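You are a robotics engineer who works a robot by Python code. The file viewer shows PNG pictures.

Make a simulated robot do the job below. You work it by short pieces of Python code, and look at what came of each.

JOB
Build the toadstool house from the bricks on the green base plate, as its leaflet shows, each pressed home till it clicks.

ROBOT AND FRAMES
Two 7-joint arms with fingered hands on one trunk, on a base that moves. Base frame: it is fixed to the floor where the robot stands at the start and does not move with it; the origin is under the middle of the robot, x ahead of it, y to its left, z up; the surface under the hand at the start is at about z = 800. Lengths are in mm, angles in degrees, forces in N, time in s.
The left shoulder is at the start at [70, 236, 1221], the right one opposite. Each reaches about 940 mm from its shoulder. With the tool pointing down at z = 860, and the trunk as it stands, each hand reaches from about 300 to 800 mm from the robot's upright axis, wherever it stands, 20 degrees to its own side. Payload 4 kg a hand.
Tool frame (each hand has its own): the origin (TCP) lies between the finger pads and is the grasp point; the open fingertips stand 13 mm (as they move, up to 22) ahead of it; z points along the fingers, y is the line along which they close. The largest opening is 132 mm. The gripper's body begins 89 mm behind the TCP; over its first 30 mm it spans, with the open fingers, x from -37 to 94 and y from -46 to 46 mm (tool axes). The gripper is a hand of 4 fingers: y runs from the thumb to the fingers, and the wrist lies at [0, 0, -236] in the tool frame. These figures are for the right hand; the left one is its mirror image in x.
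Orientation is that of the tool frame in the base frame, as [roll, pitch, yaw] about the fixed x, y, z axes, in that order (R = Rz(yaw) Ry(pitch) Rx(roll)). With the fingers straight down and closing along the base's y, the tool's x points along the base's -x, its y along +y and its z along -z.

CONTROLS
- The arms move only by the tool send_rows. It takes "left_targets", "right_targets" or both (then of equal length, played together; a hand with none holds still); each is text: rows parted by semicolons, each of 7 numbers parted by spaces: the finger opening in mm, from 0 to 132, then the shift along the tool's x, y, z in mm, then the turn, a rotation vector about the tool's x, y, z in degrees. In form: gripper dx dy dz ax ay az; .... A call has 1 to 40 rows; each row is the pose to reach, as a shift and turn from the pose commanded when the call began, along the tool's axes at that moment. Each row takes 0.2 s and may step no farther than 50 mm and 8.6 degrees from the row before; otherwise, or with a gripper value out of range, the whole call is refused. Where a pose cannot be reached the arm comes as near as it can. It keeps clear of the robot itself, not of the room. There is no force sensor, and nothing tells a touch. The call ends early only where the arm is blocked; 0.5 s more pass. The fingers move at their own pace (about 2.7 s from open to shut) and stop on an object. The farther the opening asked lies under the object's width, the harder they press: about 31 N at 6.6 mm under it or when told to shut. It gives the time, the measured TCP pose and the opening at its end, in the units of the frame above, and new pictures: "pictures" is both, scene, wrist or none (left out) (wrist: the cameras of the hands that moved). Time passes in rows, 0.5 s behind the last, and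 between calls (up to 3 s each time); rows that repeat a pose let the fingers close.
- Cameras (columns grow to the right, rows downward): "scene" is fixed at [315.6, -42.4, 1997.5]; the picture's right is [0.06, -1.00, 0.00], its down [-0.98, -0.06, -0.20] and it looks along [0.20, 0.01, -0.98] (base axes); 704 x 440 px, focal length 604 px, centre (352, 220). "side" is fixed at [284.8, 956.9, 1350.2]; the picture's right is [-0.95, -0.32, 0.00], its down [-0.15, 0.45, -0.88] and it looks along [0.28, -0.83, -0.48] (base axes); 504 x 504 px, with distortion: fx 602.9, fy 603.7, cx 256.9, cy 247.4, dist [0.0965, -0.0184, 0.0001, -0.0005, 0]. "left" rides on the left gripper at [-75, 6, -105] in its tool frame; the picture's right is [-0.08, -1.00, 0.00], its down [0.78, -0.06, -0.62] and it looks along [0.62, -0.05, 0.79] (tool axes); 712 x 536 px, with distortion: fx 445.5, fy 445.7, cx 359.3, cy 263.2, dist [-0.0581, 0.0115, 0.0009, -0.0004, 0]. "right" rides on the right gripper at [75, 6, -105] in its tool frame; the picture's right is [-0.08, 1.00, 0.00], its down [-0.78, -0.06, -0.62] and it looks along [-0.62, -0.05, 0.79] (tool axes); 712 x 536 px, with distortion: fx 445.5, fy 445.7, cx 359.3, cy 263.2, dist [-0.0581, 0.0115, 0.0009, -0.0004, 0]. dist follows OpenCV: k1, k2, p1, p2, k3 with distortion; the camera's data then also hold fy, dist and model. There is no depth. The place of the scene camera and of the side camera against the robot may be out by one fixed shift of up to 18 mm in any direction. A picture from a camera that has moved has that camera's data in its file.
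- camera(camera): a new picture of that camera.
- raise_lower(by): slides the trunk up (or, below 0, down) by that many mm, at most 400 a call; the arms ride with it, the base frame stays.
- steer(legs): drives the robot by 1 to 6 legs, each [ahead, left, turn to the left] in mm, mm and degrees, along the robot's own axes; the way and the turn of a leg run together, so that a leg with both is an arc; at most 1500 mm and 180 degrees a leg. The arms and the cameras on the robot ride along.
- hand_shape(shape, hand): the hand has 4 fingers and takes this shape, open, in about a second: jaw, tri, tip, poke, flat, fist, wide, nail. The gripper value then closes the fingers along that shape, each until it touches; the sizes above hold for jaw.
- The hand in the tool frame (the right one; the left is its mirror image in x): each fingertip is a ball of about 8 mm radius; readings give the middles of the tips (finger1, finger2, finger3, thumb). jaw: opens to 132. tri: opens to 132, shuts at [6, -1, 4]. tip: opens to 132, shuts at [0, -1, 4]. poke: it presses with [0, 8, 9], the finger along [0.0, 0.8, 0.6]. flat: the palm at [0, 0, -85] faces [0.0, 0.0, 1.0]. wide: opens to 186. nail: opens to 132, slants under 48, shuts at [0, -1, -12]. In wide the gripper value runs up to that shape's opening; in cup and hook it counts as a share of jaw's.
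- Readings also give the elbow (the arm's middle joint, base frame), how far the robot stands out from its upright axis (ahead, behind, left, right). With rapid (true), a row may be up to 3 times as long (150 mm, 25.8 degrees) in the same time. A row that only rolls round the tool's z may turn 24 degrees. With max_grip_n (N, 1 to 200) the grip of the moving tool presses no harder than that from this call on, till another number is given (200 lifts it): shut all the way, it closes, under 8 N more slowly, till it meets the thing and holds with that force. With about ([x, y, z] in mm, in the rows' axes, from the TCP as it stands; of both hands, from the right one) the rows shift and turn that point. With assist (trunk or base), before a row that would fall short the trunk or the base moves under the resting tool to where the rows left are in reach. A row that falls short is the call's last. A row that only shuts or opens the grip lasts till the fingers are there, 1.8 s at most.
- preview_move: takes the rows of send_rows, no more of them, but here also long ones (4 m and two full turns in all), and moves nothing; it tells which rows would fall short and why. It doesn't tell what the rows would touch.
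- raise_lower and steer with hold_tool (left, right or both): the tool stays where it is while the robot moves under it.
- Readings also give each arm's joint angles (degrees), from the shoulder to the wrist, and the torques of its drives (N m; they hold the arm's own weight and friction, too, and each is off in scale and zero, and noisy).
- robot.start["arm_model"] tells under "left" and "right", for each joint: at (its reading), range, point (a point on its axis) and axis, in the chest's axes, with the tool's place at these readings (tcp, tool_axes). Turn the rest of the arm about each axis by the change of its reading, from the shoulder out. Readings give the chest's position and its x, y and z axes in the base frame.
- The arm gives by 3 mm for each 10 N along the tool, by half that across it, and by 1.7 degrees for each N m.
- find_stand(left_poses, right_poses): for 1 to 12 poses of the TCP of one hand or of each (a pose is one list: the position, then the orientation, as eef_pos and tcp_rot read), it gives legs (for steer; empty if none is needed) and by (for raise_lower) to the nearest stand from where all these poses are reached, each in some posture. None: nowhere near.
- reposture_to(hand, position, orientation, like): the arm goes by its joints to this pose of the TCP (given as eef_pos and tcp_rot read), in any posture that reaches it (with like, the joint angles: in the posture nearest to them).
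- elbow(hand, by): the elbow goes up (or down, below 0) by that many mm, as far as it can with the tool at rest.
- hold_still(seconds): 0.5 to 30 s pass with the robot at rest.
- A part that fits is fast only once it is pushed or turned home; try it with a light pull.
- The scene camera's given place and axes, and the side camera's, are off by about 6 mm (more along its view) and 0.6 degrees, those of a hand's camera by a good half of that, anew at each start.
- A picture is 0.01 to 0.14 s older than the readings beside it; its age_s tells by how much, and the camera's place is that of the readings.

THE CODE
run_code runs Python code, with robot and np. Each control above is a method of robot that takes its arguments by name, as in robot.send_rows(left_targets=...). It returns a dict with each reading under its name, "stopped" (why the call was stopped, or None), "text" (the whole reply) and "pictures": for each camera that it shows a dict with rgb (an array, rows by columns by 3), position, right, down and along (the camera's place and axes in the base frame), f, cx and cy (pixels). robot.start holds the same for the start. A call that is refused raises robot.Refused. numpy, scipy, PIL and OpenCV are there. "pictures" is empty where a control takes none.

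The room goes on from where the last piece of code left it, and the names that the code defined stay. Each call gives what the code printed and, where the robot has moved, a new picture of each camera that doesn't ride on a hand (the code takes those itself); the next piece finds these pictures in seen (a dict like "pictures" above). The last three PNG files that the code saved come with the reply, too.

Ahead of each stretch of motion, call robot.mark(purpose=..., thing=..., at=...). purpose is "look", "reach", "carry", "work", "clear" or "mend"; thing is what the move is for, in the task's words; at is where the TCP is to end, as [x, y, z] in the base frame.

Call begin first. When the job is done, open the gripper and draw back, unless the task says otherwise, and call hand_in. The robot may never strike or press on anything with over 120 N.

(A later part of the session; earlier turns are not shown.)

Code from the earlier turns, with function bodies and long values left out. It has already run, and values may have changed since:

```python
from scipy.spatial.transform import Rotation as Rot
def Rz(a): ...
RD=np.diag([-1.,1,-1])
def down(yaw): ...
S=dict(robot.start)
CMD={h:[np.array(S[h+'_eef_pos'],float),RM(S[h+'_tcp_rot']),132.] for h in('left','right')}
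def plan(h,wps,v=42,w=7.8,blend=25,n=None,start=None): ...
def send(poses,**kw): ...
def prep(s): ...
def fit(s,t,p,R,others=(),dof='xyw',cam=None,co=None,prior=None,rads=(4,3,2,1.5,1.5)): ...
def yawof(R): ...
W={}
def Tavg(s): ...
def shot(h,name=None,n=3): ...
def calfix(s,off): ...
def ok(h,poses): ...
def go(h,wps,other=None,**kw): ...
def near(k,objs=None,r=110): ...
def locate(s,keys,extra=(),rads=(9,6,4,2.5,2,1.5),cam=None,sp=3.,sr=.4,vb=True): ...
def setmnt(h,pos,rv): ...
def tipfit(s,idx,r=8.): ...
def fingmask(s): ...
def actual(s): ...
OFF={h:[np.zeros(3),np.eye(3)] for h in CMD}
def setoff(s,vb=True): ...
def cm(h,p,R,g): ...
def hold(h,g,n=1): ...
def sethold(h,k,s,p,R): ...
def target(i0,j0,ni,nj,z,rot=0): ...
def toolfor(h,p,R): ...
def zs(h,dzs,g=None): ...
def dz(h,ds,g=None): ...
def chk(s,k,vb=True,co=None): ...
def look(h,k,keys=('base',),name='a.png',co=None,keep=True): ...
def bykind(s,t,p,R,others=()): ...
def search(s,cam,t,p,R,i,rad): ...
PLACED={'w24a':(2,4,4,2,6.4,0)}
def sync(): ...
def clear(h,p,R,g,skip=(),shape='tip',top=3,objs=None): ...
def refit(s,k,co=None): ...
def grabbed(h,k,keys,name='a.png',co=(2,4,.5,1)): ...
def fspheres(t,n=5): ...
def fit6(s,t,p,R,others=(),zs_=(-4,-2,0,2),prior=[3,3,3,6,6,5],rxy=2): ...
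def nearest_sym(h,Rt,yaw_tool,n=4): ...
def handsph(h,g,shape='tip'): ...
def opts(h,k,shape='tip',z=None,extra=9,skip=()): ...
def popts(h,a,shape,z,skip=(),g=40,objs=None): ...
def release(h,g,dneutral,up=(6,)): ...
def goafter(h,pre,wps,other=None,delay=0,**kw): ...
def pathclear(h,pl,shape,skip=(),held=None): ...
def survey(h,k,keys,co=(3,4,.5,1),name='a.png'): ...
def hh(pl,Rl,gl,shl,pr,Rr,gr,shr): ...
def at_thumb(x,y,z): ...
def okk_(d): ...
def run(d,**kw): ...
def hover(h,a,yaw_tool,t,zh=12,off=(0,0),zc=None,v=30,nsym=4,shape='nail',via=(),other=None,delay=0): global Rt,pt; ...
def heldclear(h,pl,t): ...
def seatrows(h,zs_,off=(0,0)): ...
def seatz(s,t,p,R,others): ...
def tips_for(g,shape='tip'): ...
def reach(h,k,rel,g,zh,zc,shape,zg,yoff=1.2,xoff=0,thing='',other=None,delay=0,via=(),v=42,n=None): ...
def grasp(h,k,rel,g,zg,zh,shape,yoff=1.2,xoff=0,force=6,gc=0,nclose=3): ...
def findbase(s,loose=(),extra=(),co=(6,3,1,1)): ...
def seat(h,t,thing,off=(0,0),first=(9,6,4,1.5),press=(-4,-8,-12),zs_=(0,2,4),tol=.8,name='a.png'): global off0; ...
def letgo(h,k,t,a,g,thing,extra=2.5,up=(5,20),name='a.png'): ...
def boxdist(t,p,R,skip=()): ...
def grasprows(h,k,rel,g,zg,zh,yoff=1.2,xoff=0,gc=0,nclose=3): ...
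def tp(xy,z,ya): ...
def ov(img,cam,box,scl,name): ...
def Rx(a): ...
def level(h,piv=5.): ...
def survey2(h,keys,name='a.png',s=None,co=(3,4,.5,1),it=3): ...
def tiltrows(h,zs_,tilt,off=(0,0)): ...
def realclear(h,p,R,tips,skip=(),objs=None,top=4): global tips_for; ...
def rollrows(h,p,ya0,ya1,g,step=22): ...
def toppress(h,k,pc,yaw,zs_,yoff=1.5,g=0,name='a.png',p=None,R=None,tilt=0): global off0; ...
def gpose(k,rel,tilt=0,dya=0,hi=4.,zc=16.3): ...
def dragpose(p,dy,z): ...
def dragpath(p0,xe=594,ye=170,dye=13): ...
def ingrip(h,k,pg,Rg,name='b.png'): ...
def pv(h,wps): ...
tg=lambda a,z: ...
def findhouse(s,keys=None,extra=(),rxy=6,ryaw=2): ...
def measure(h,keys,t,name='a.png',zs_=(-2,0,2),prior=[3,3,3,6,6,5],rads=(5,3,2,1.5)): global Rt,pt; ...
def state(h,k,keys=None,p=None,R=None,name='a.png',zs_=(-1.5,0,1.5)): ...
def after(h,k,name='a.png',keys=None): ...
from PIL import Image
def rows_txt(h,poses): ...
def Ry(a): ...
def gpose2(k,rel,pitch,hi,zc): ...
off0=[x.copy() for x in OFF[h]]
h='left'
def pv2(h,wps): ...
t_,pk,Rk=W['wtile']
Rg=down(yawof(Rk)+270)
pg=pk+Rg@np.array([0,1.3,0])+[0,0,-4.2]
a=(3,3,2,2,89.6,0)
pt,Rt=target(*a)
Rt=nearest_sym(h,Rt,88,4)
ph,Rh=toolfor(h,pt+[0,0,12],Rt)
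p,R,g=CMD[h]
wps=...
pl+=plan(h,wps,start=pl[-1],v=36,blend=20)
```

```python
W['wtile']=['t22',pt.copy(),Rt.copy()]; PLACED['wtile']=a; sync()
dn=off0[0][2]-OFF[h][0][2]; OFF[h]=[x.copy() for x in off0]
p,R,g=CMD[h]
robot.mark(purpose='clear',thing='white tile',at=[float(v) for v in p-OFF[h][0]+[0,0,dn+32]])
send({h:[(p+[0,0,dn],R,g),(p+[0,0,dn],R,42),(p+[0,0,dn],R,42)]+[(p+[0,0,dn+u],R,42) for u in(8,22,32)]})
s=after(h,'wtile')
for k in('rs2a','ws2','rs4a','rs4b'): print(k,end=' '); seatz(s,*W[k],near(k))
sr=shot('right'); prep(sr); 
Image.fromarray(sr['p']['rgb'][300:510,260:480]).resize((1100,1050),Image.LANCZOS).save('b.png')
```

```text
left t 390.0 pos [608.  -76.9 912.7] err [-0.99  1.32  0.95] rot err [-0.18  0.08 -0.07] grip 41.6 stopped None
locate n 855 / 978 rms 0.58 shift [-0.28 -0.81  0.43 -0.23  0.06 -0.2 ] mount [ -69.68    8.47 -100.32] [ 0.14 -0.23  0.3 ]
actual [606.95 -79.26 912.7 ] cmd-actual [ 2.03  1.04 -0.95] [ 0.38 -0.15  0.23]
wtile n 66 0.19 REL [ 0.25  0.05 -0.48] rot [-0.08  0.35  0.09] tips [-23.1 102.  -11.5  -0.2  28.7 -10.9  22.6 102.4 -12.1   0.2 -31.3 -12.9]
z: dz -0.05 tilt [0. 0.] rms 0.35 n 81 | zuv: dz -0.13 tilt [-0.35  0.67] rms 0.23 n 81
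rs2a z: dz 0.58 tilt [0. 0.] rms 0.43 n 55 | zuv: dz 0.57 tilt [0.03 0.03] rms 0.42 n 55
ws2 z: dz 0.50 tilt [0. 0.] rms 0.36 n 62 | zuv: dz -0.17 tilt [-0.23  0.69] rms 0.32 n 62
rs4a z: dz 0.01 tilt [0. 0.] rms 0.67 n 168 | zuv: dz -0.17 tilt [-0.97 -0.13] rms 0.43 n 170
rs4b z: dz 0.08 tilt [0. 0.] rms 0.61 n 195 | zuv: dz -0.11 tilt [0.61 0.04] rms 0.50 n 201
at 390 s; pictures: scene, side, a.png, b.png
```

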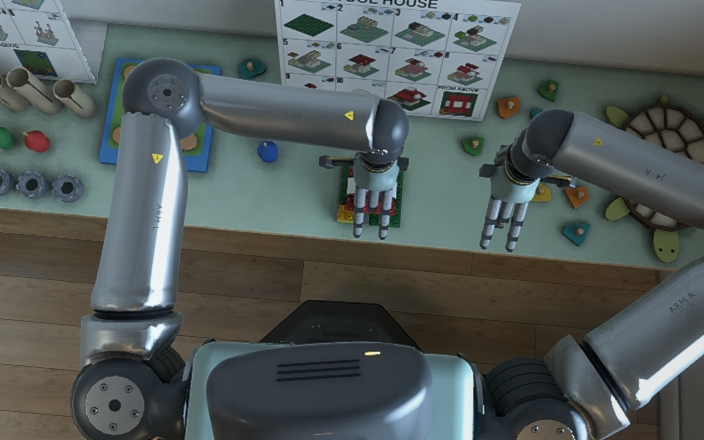

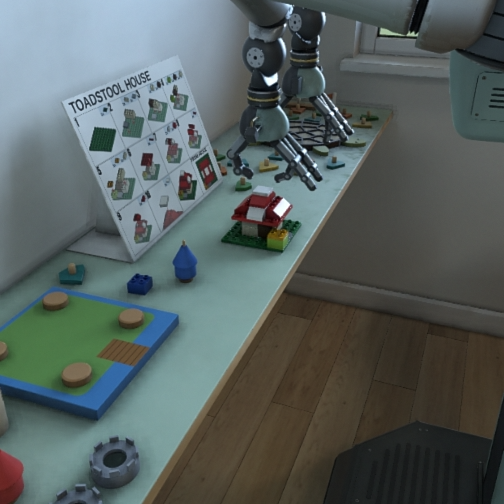

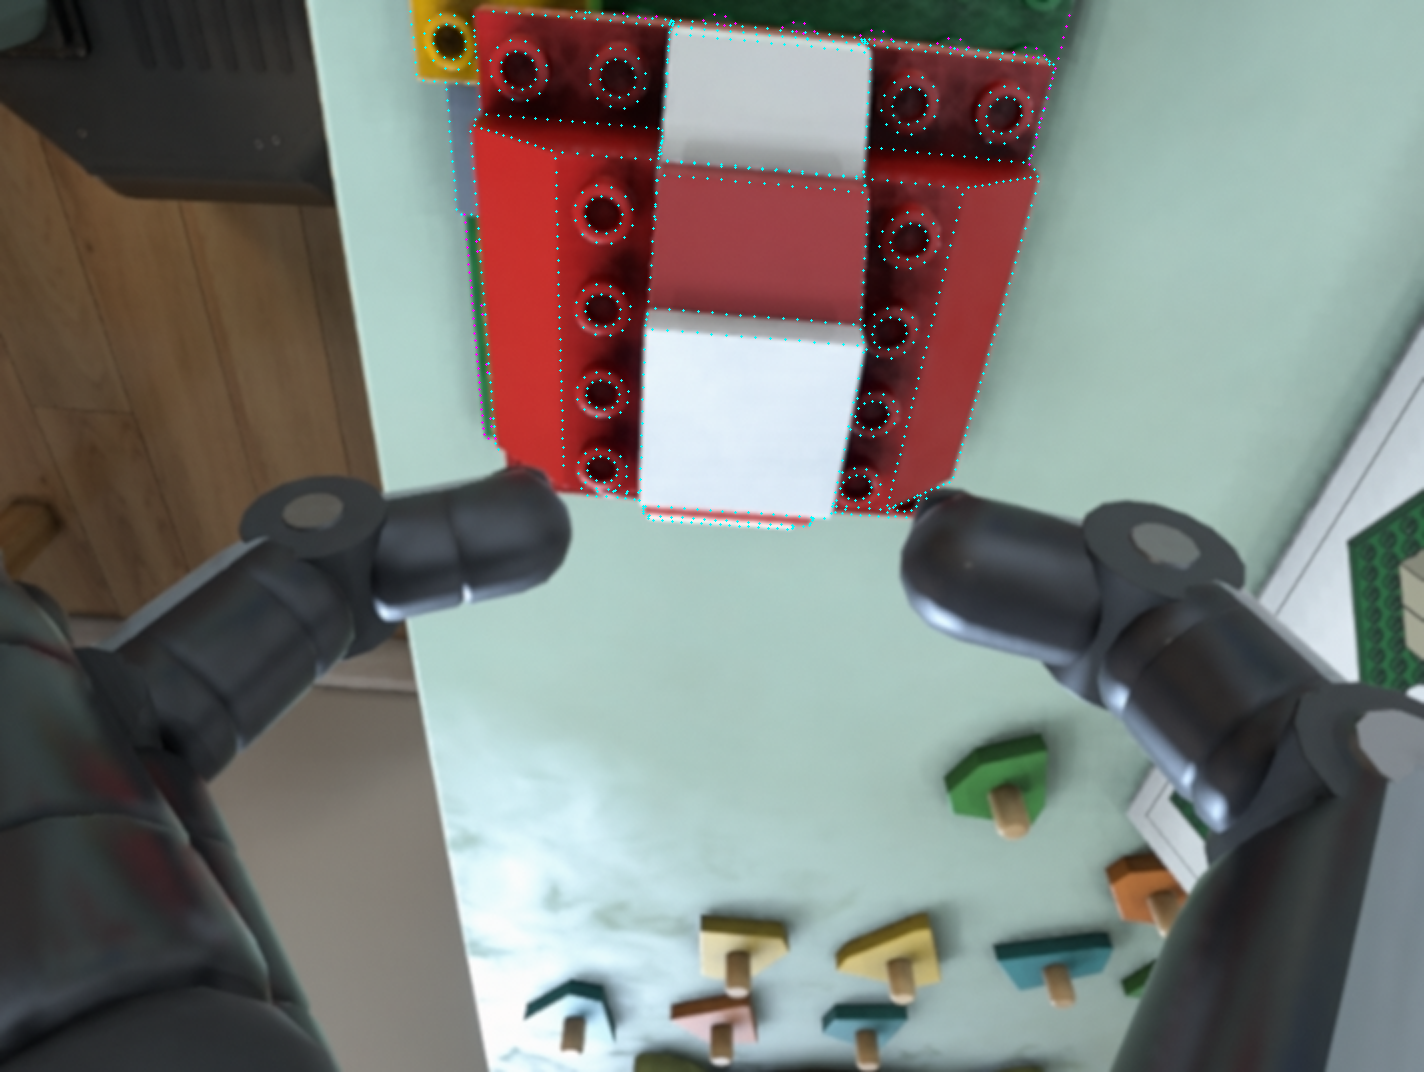

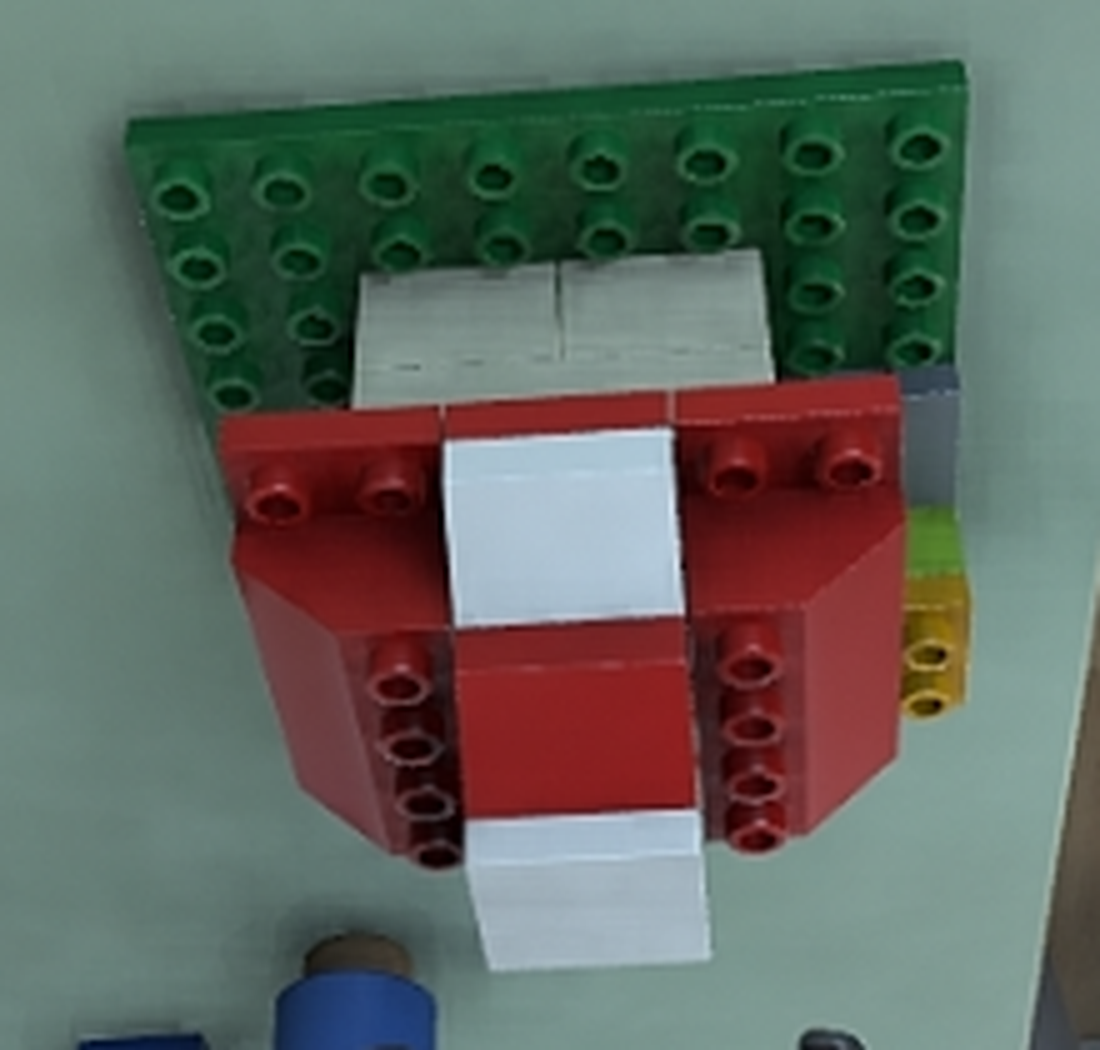

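```python
pc=W['wtile'][1]; ya=yawof(W['base'][2])+180
robot.mark(purpose='work',thing='press white tile home',at=[float(pc[0]),float(pc[1]),892.8])
Rh=down(ya); pq=pc+Rh@np.array([0,1.3,0]); off0=[x.copy() for x in OFF[h]]
pl=[cm(h,np.r_[pq[:2],z],Rh,0) for z in (909,905,902,902,897,892,887,883,880.5)]
run({h:pl},max_grip_n=12)
s,p2,R2=state(h,'wtile'); print('force',round((off0[0][2]-OFF[h][0][2])/.3)); seatz(s,*W['wtile'],near('wtile'))
for k in('rs2a','ws2'): print(k,end=' '); seatz(s,*W[k],near(k))
```

```text
left t 392.3 pos [608.9 -79.7 889.4] err [-0.32 -0.87  9.85] rot err [-0.4  -0.56 -0.11] grip 3.2 stopped None
locate n 711 / 804 rms 0.63 shift [ 0.37 -0.81 -0.37 -0.14  0.1  -0.21] mount [-69.69   7.81 -99.52] [ 0.11 -0.31  0.31]
actual [609.14 -81.12 889.89] cmd-actual [  0.09   2.29 -10.35] [0.49 0.48 0.32]
wtile n 47 0.22 REL [ 0.19  0.11 -0.28] rot [0.07 0.21 0.01] tips [-23.1 102.  -11.5   0.    3.3 -13.9  22.6 102.4 -12.1   0.3 -11.  -15.3]
force 31
z: dz 0.14 tilt [0. 0.] rms 0.34 n 47 | zuv: dz -0.18 tilt [-0.58  0.72] rms 0.32 n 47
rs2a z: dz 0.55 tilt [0. 0.] rms 0.46 n 55 | zuv: dz 0.04 tilt [-0.29  0.86] rms 0.37 n 54
ws2 z: dz 0.44 tilt [0. 0.] rms 0.37 n 54 | zuv: dz -0.30 tilt [-0.24  0.86] rms 0.27 n 54
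at 392 s; pictures: scene, side, a.png
```

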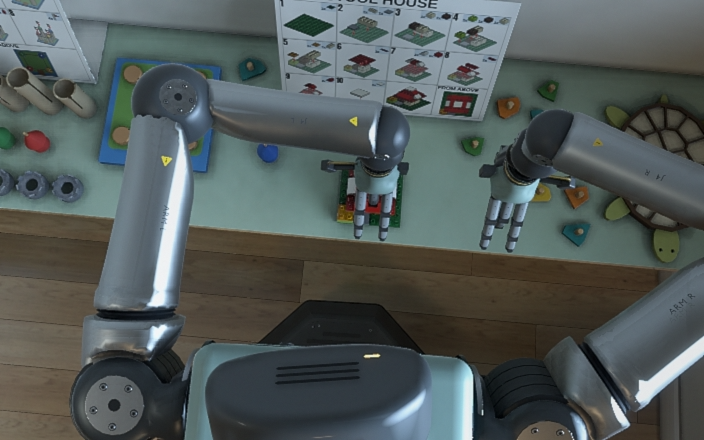

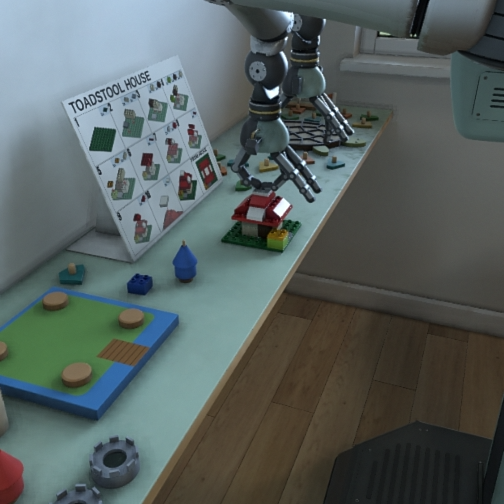

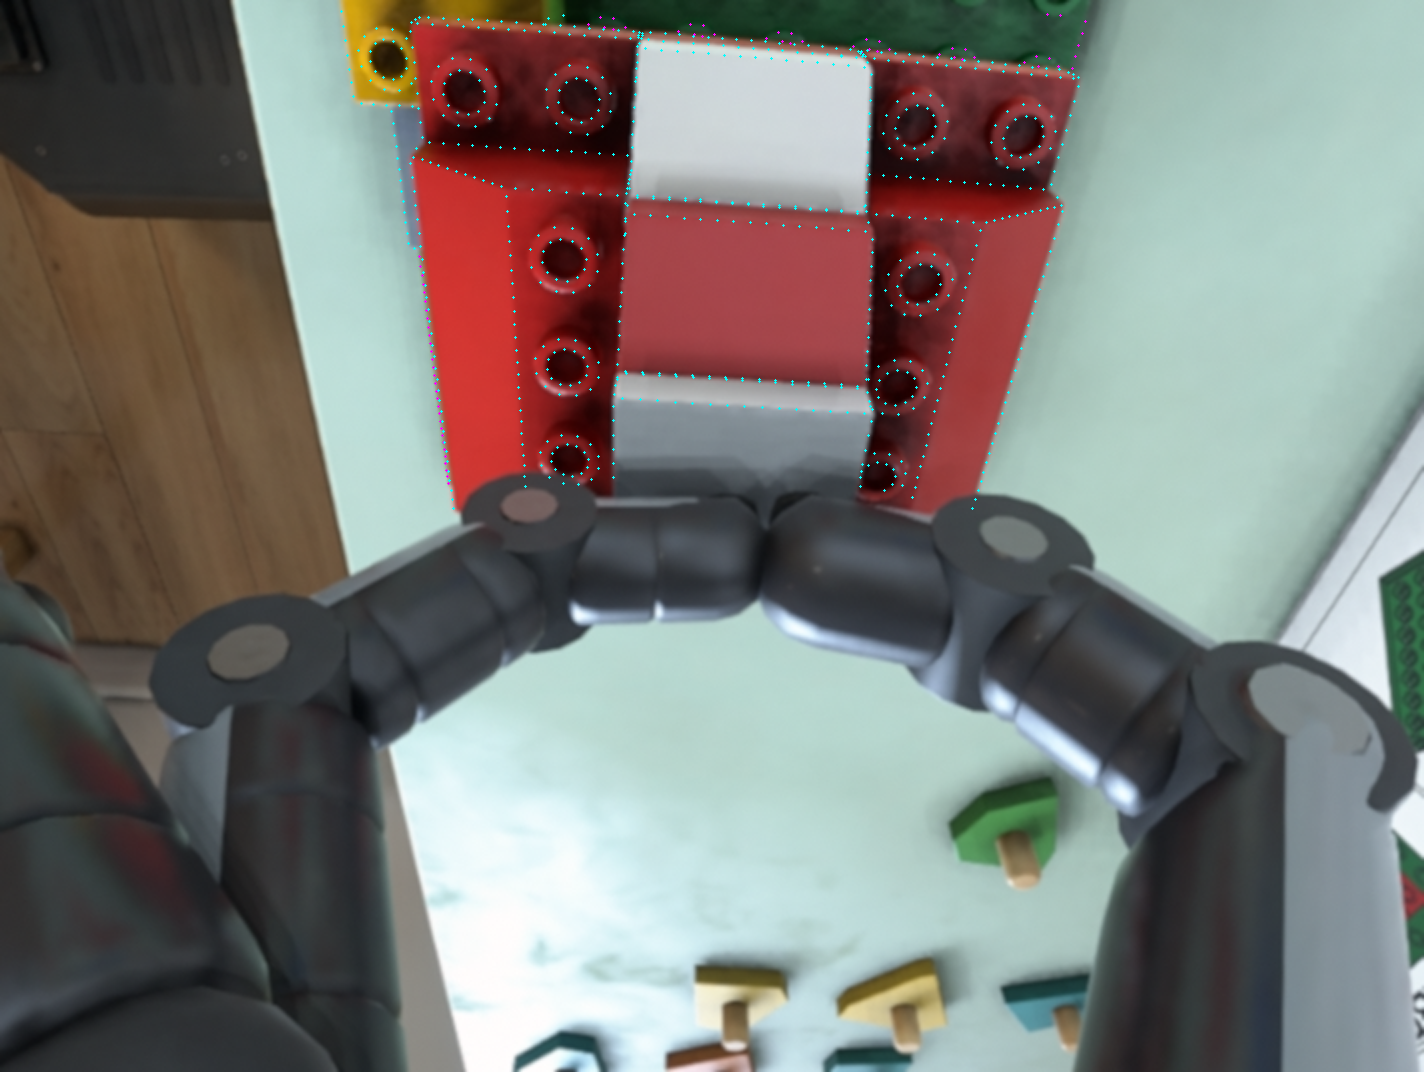

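```python
OFF[h]=[x.copy() for x in off0]
p,R,g=CMD[h]
robot.mark(purpose='clear',thing='toadstool house',at=[590.,140.,940.])
pl=[(p+[0,0,7],R,0),(p+[0,0,16],R,0)]
pl+=plan(h,[(p+[0,0,48],R,30),cm(h,[598,20,940],down(88),80),cm(h,[590,140,940],down(88),100)],start=pl[-1],v=36,blend=20)
pl+=[pl[-1]]*2
pathclear(h,pl[3:],'nail')
run({h:pl})
sl=shot('left'); prep(sl); sr=shot('right'); prep(sr)
Image.fromarray(sl['p']['rgb']).resize((1424,1072),Image.LANCZOS).save('a.png')
Image.fromarray(sl['p']['rgb'][290:520,250:490]).resize((1200,1150),Image.LANCZOS).save('b.png')
r=robot.camera(camera='side'); Image.fromarray(r['pictures']['side']['rgb'][170:270,205:325]).resize((1200,1000),Image.LANCZOS).save('c.png')
```

```text
path clearance (37.8, 'wtile', 'th', array([607., -59., 930.]))
left t 396.1 pos [589.6 141.4 939.4] err [-2.43  0.36  0.35] rot err [-0.18  0.04 -0.13] grip 96.9 stopped None
at 396 s; pictures: scene, side, a.png, b.png, c.png
```

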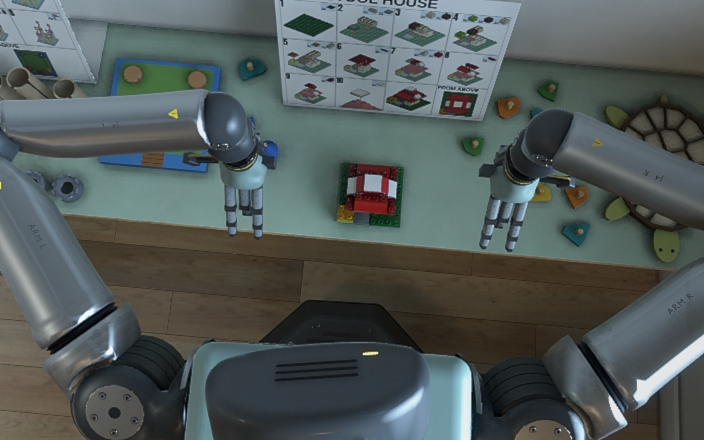

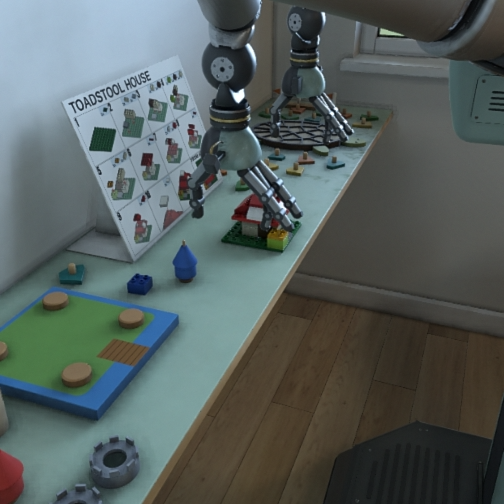

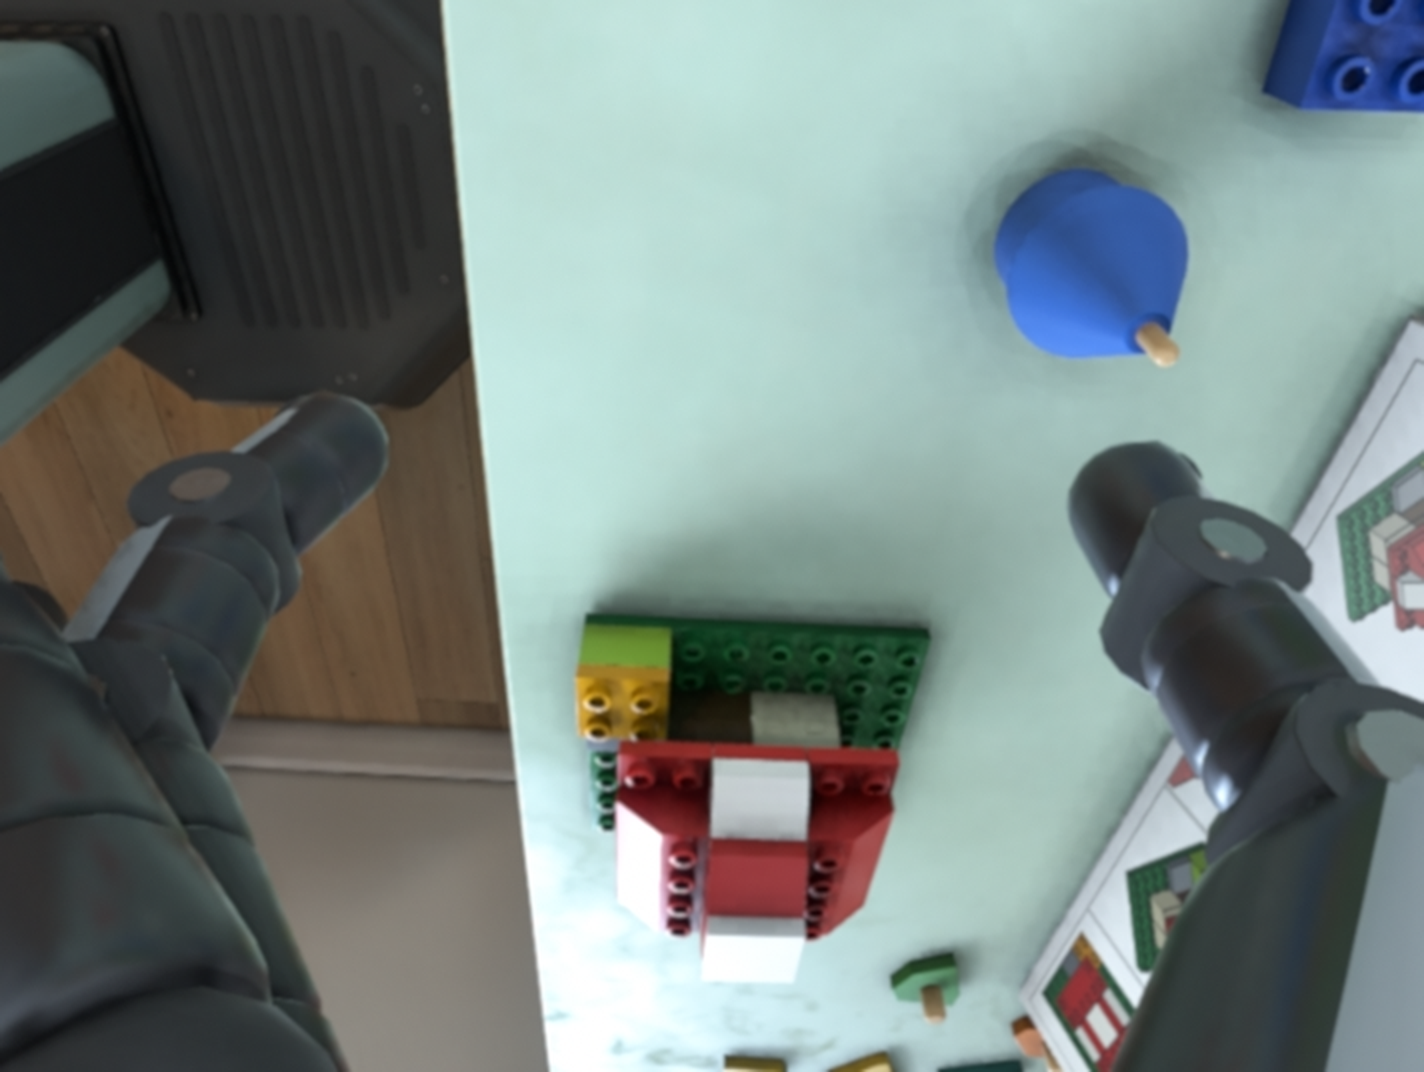

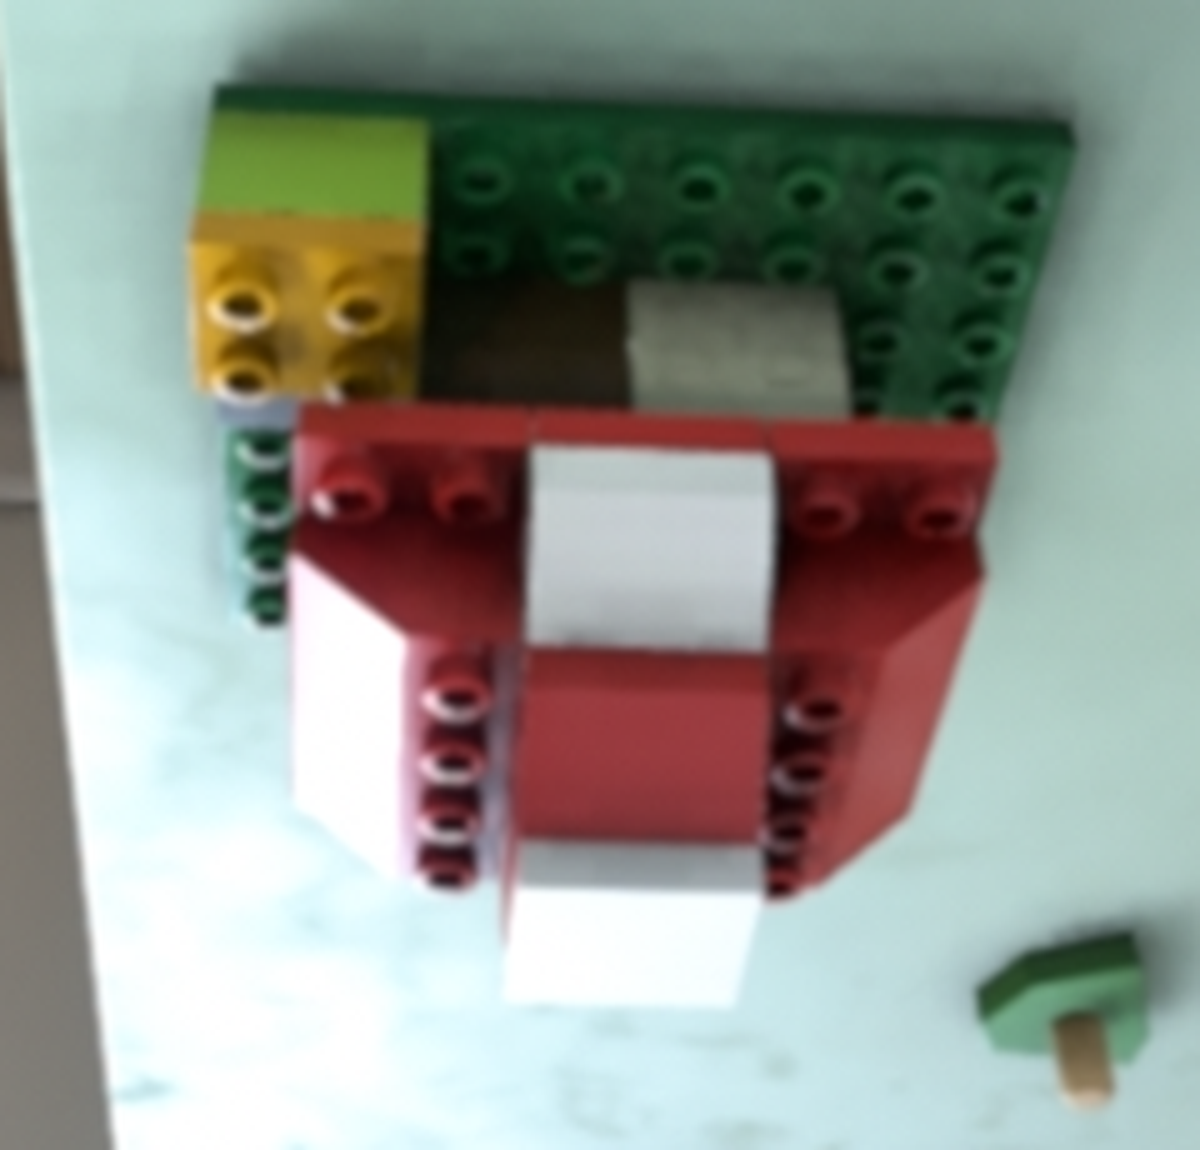

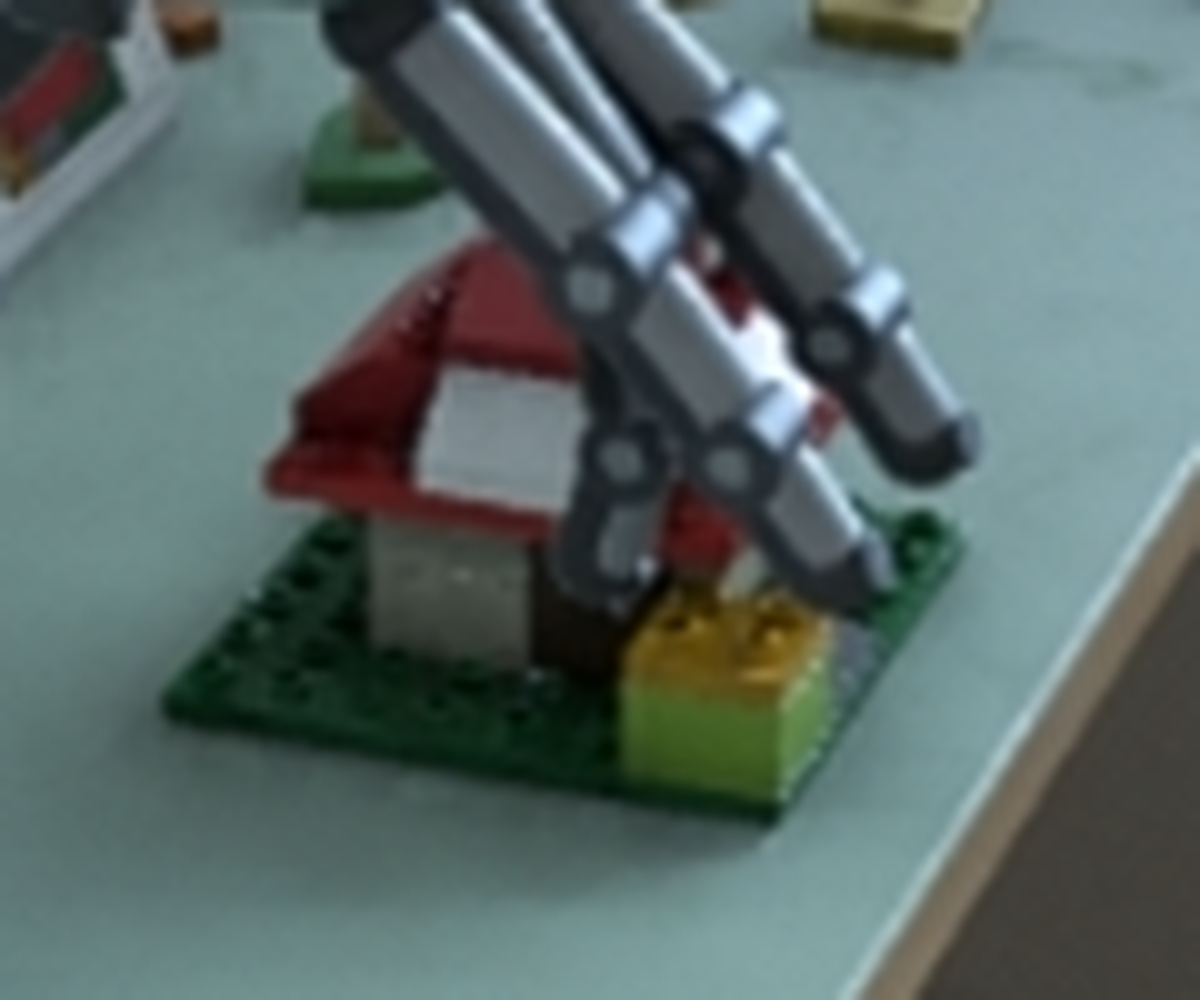

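```python
import io,contextlib,copy
keys=['base']+list(PLACED)
Wsave=copy.deepcopy(W)
for s_ in (sl,sr):
    W.update(copy.deepcopy(Wsave))
    with contextlib.redirect_stdout(io.StringIO()):
        findhouse(s_,keys,[]); locate(s_,keys,rads=(4,3,2,1.5))
    print(s_['h'],W['base'][1].round(1),round(yawof(W['base'][2]),1))
    out=[]
    for k in PLACED:
        try:
            p2,R2,inf=fit(s_,*W[k],others=near(k),cam=s_['cam'],dof='z',rads=(2,1.5))
            if inf['n']>=12: out.append('%s %.2f(n%d)'%(k,p2[2]-W[k][1][2],inf['n']))
        except Exception as e: pass
    print('  ',', '.join(out))
W.update(Wsave)
a0=robot.start['pictures']['scene']['rgb']; a1=robot.camera(camera='scene')['pictures']['scene']['rgb']
Image.fromarray(np.vstack([a0[:300],a1[:300]])).resize((1408,1200),Image.LANCZOS).save('a.png')
b0=robot.start['pictures']['side']['rgb']; b1=robot.camera(camera='side')['pictures']['side']['rgb']
Image.fromarray(np.hstack([b0,b1])).resize((1512,756),Image.LANCZOS).save('b.png')
```

```text
left [608.5 -79.9 800. ] -91.5
   w24a 1.94(n44), gtile 0.10(n25), br_a 1.39(n25), lime 0.06(n63), yel -0.05(n154), p3 -0.05(n88), p2 -0.07(n91), p1 0.18(n47), ws2 0.31(n72), rs4b -0.03(n200), rs4a 0.03(n160), rs2b 0.69(n16), rs2a 0.28(n69), wtile 0.04(n80)
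right [608.4 -77.6 800. ] -91.3
   w24a -0.42(n32), gtile -0.39(n27), w22a 0.81(n37), lime 0.65(n12), yel 0.02(n71), w24b 0.56(n15), p3 -0.04(n91), p2 -0.02(n136), p1 0.41(n84), ws2 -0.09(n16), ws1 0.16(n72), rs4b -0.08(n221), rs4a 0.14(n186), rs2b 0.40(n76), rs2a -20.61(n16), wtile 0.13(n81)
at 396 s; pictures: a.png, b.png
```

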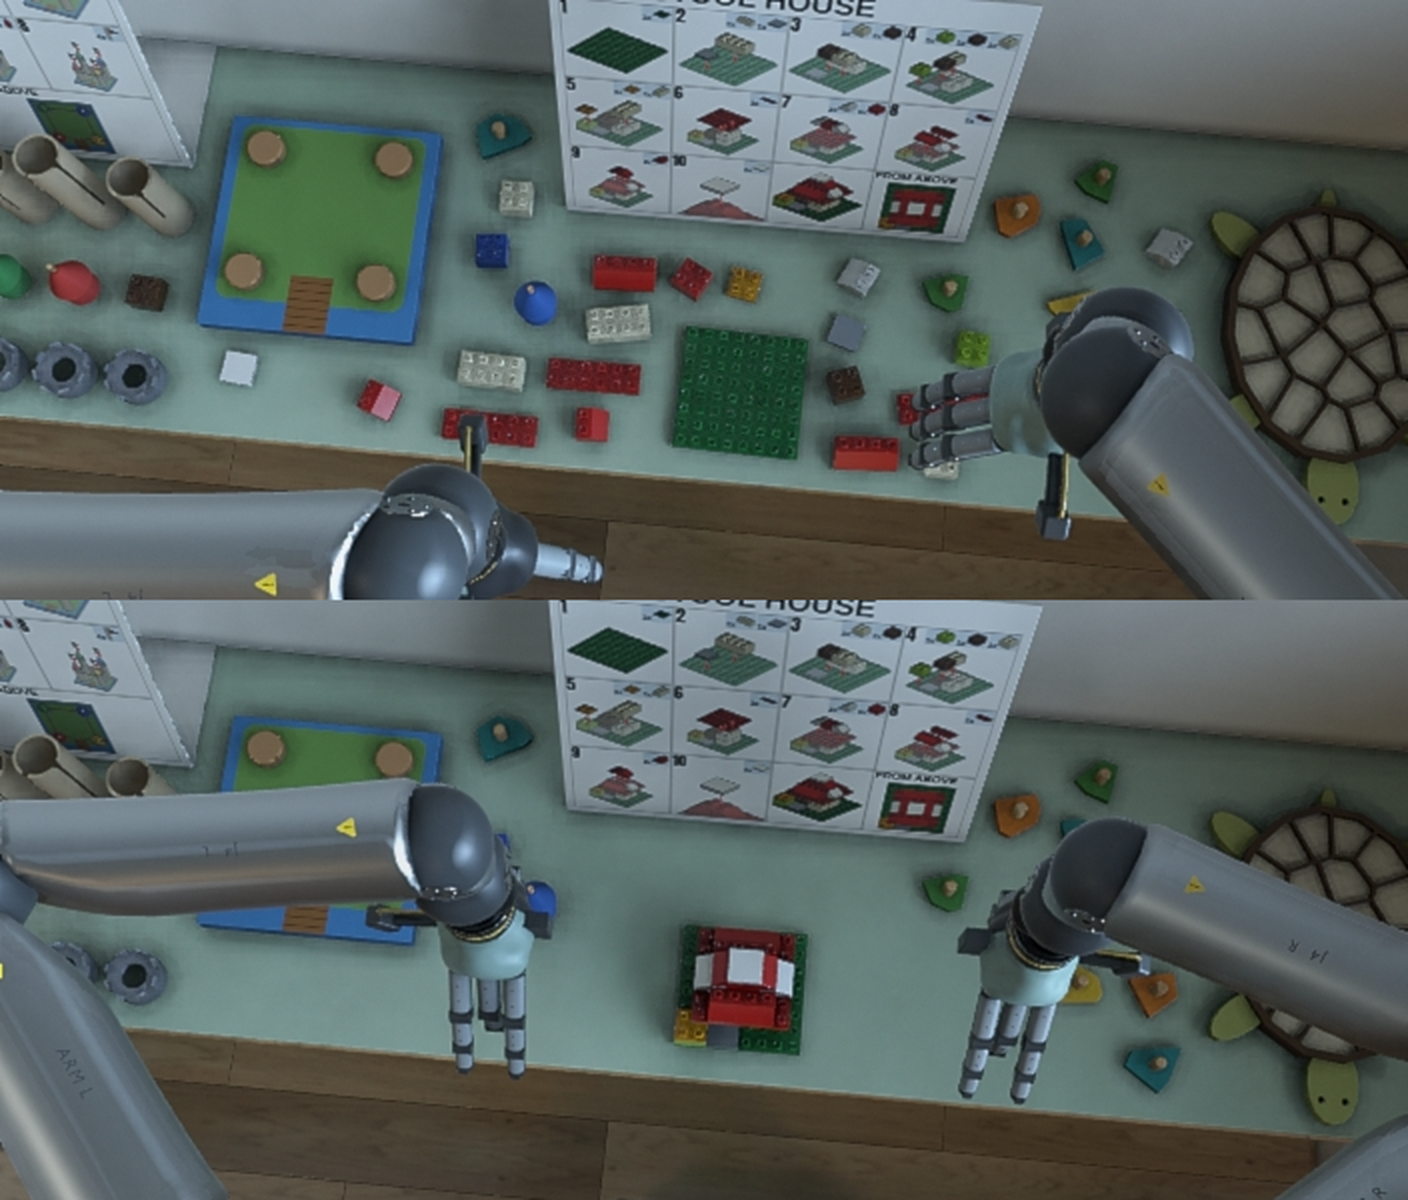

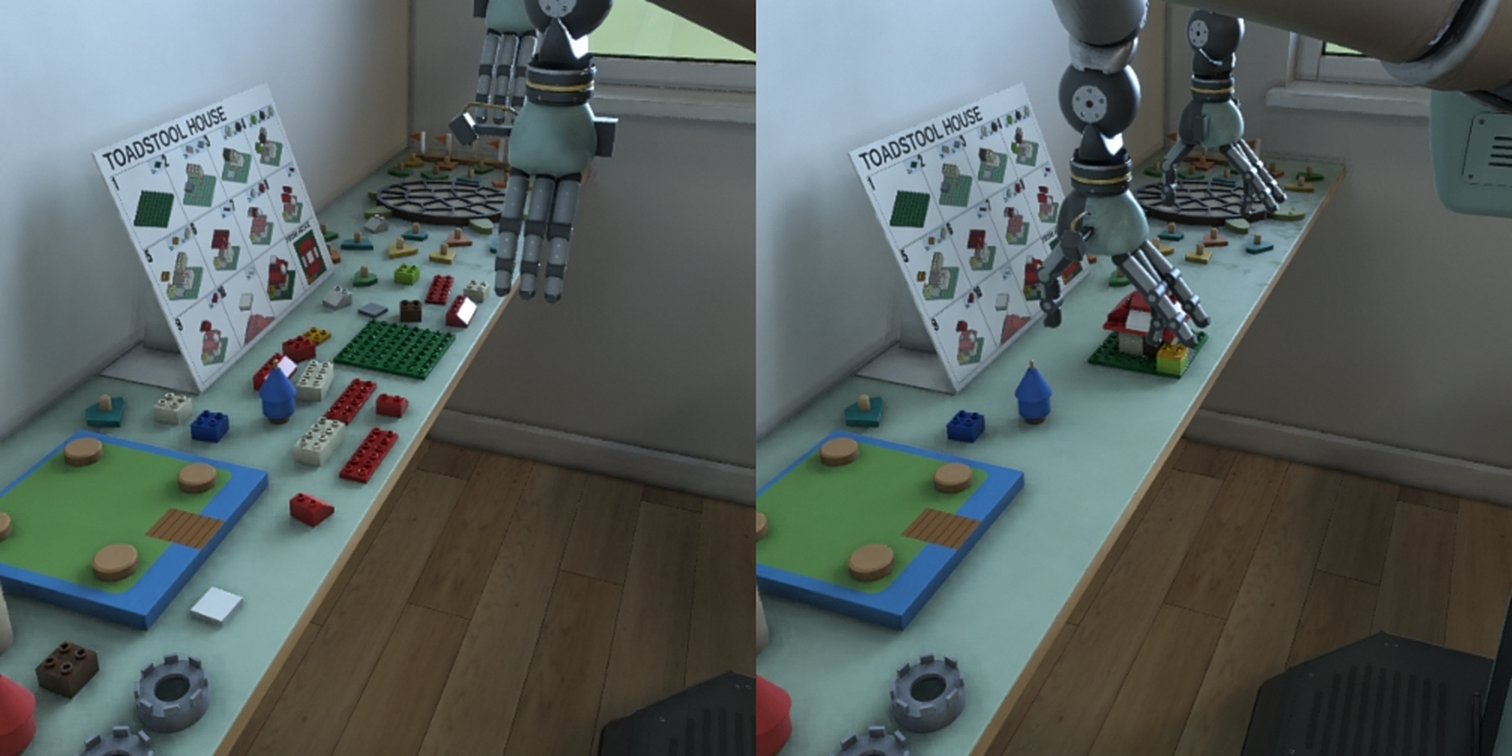

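Request:
hand_in()

```text
Handed in.
```

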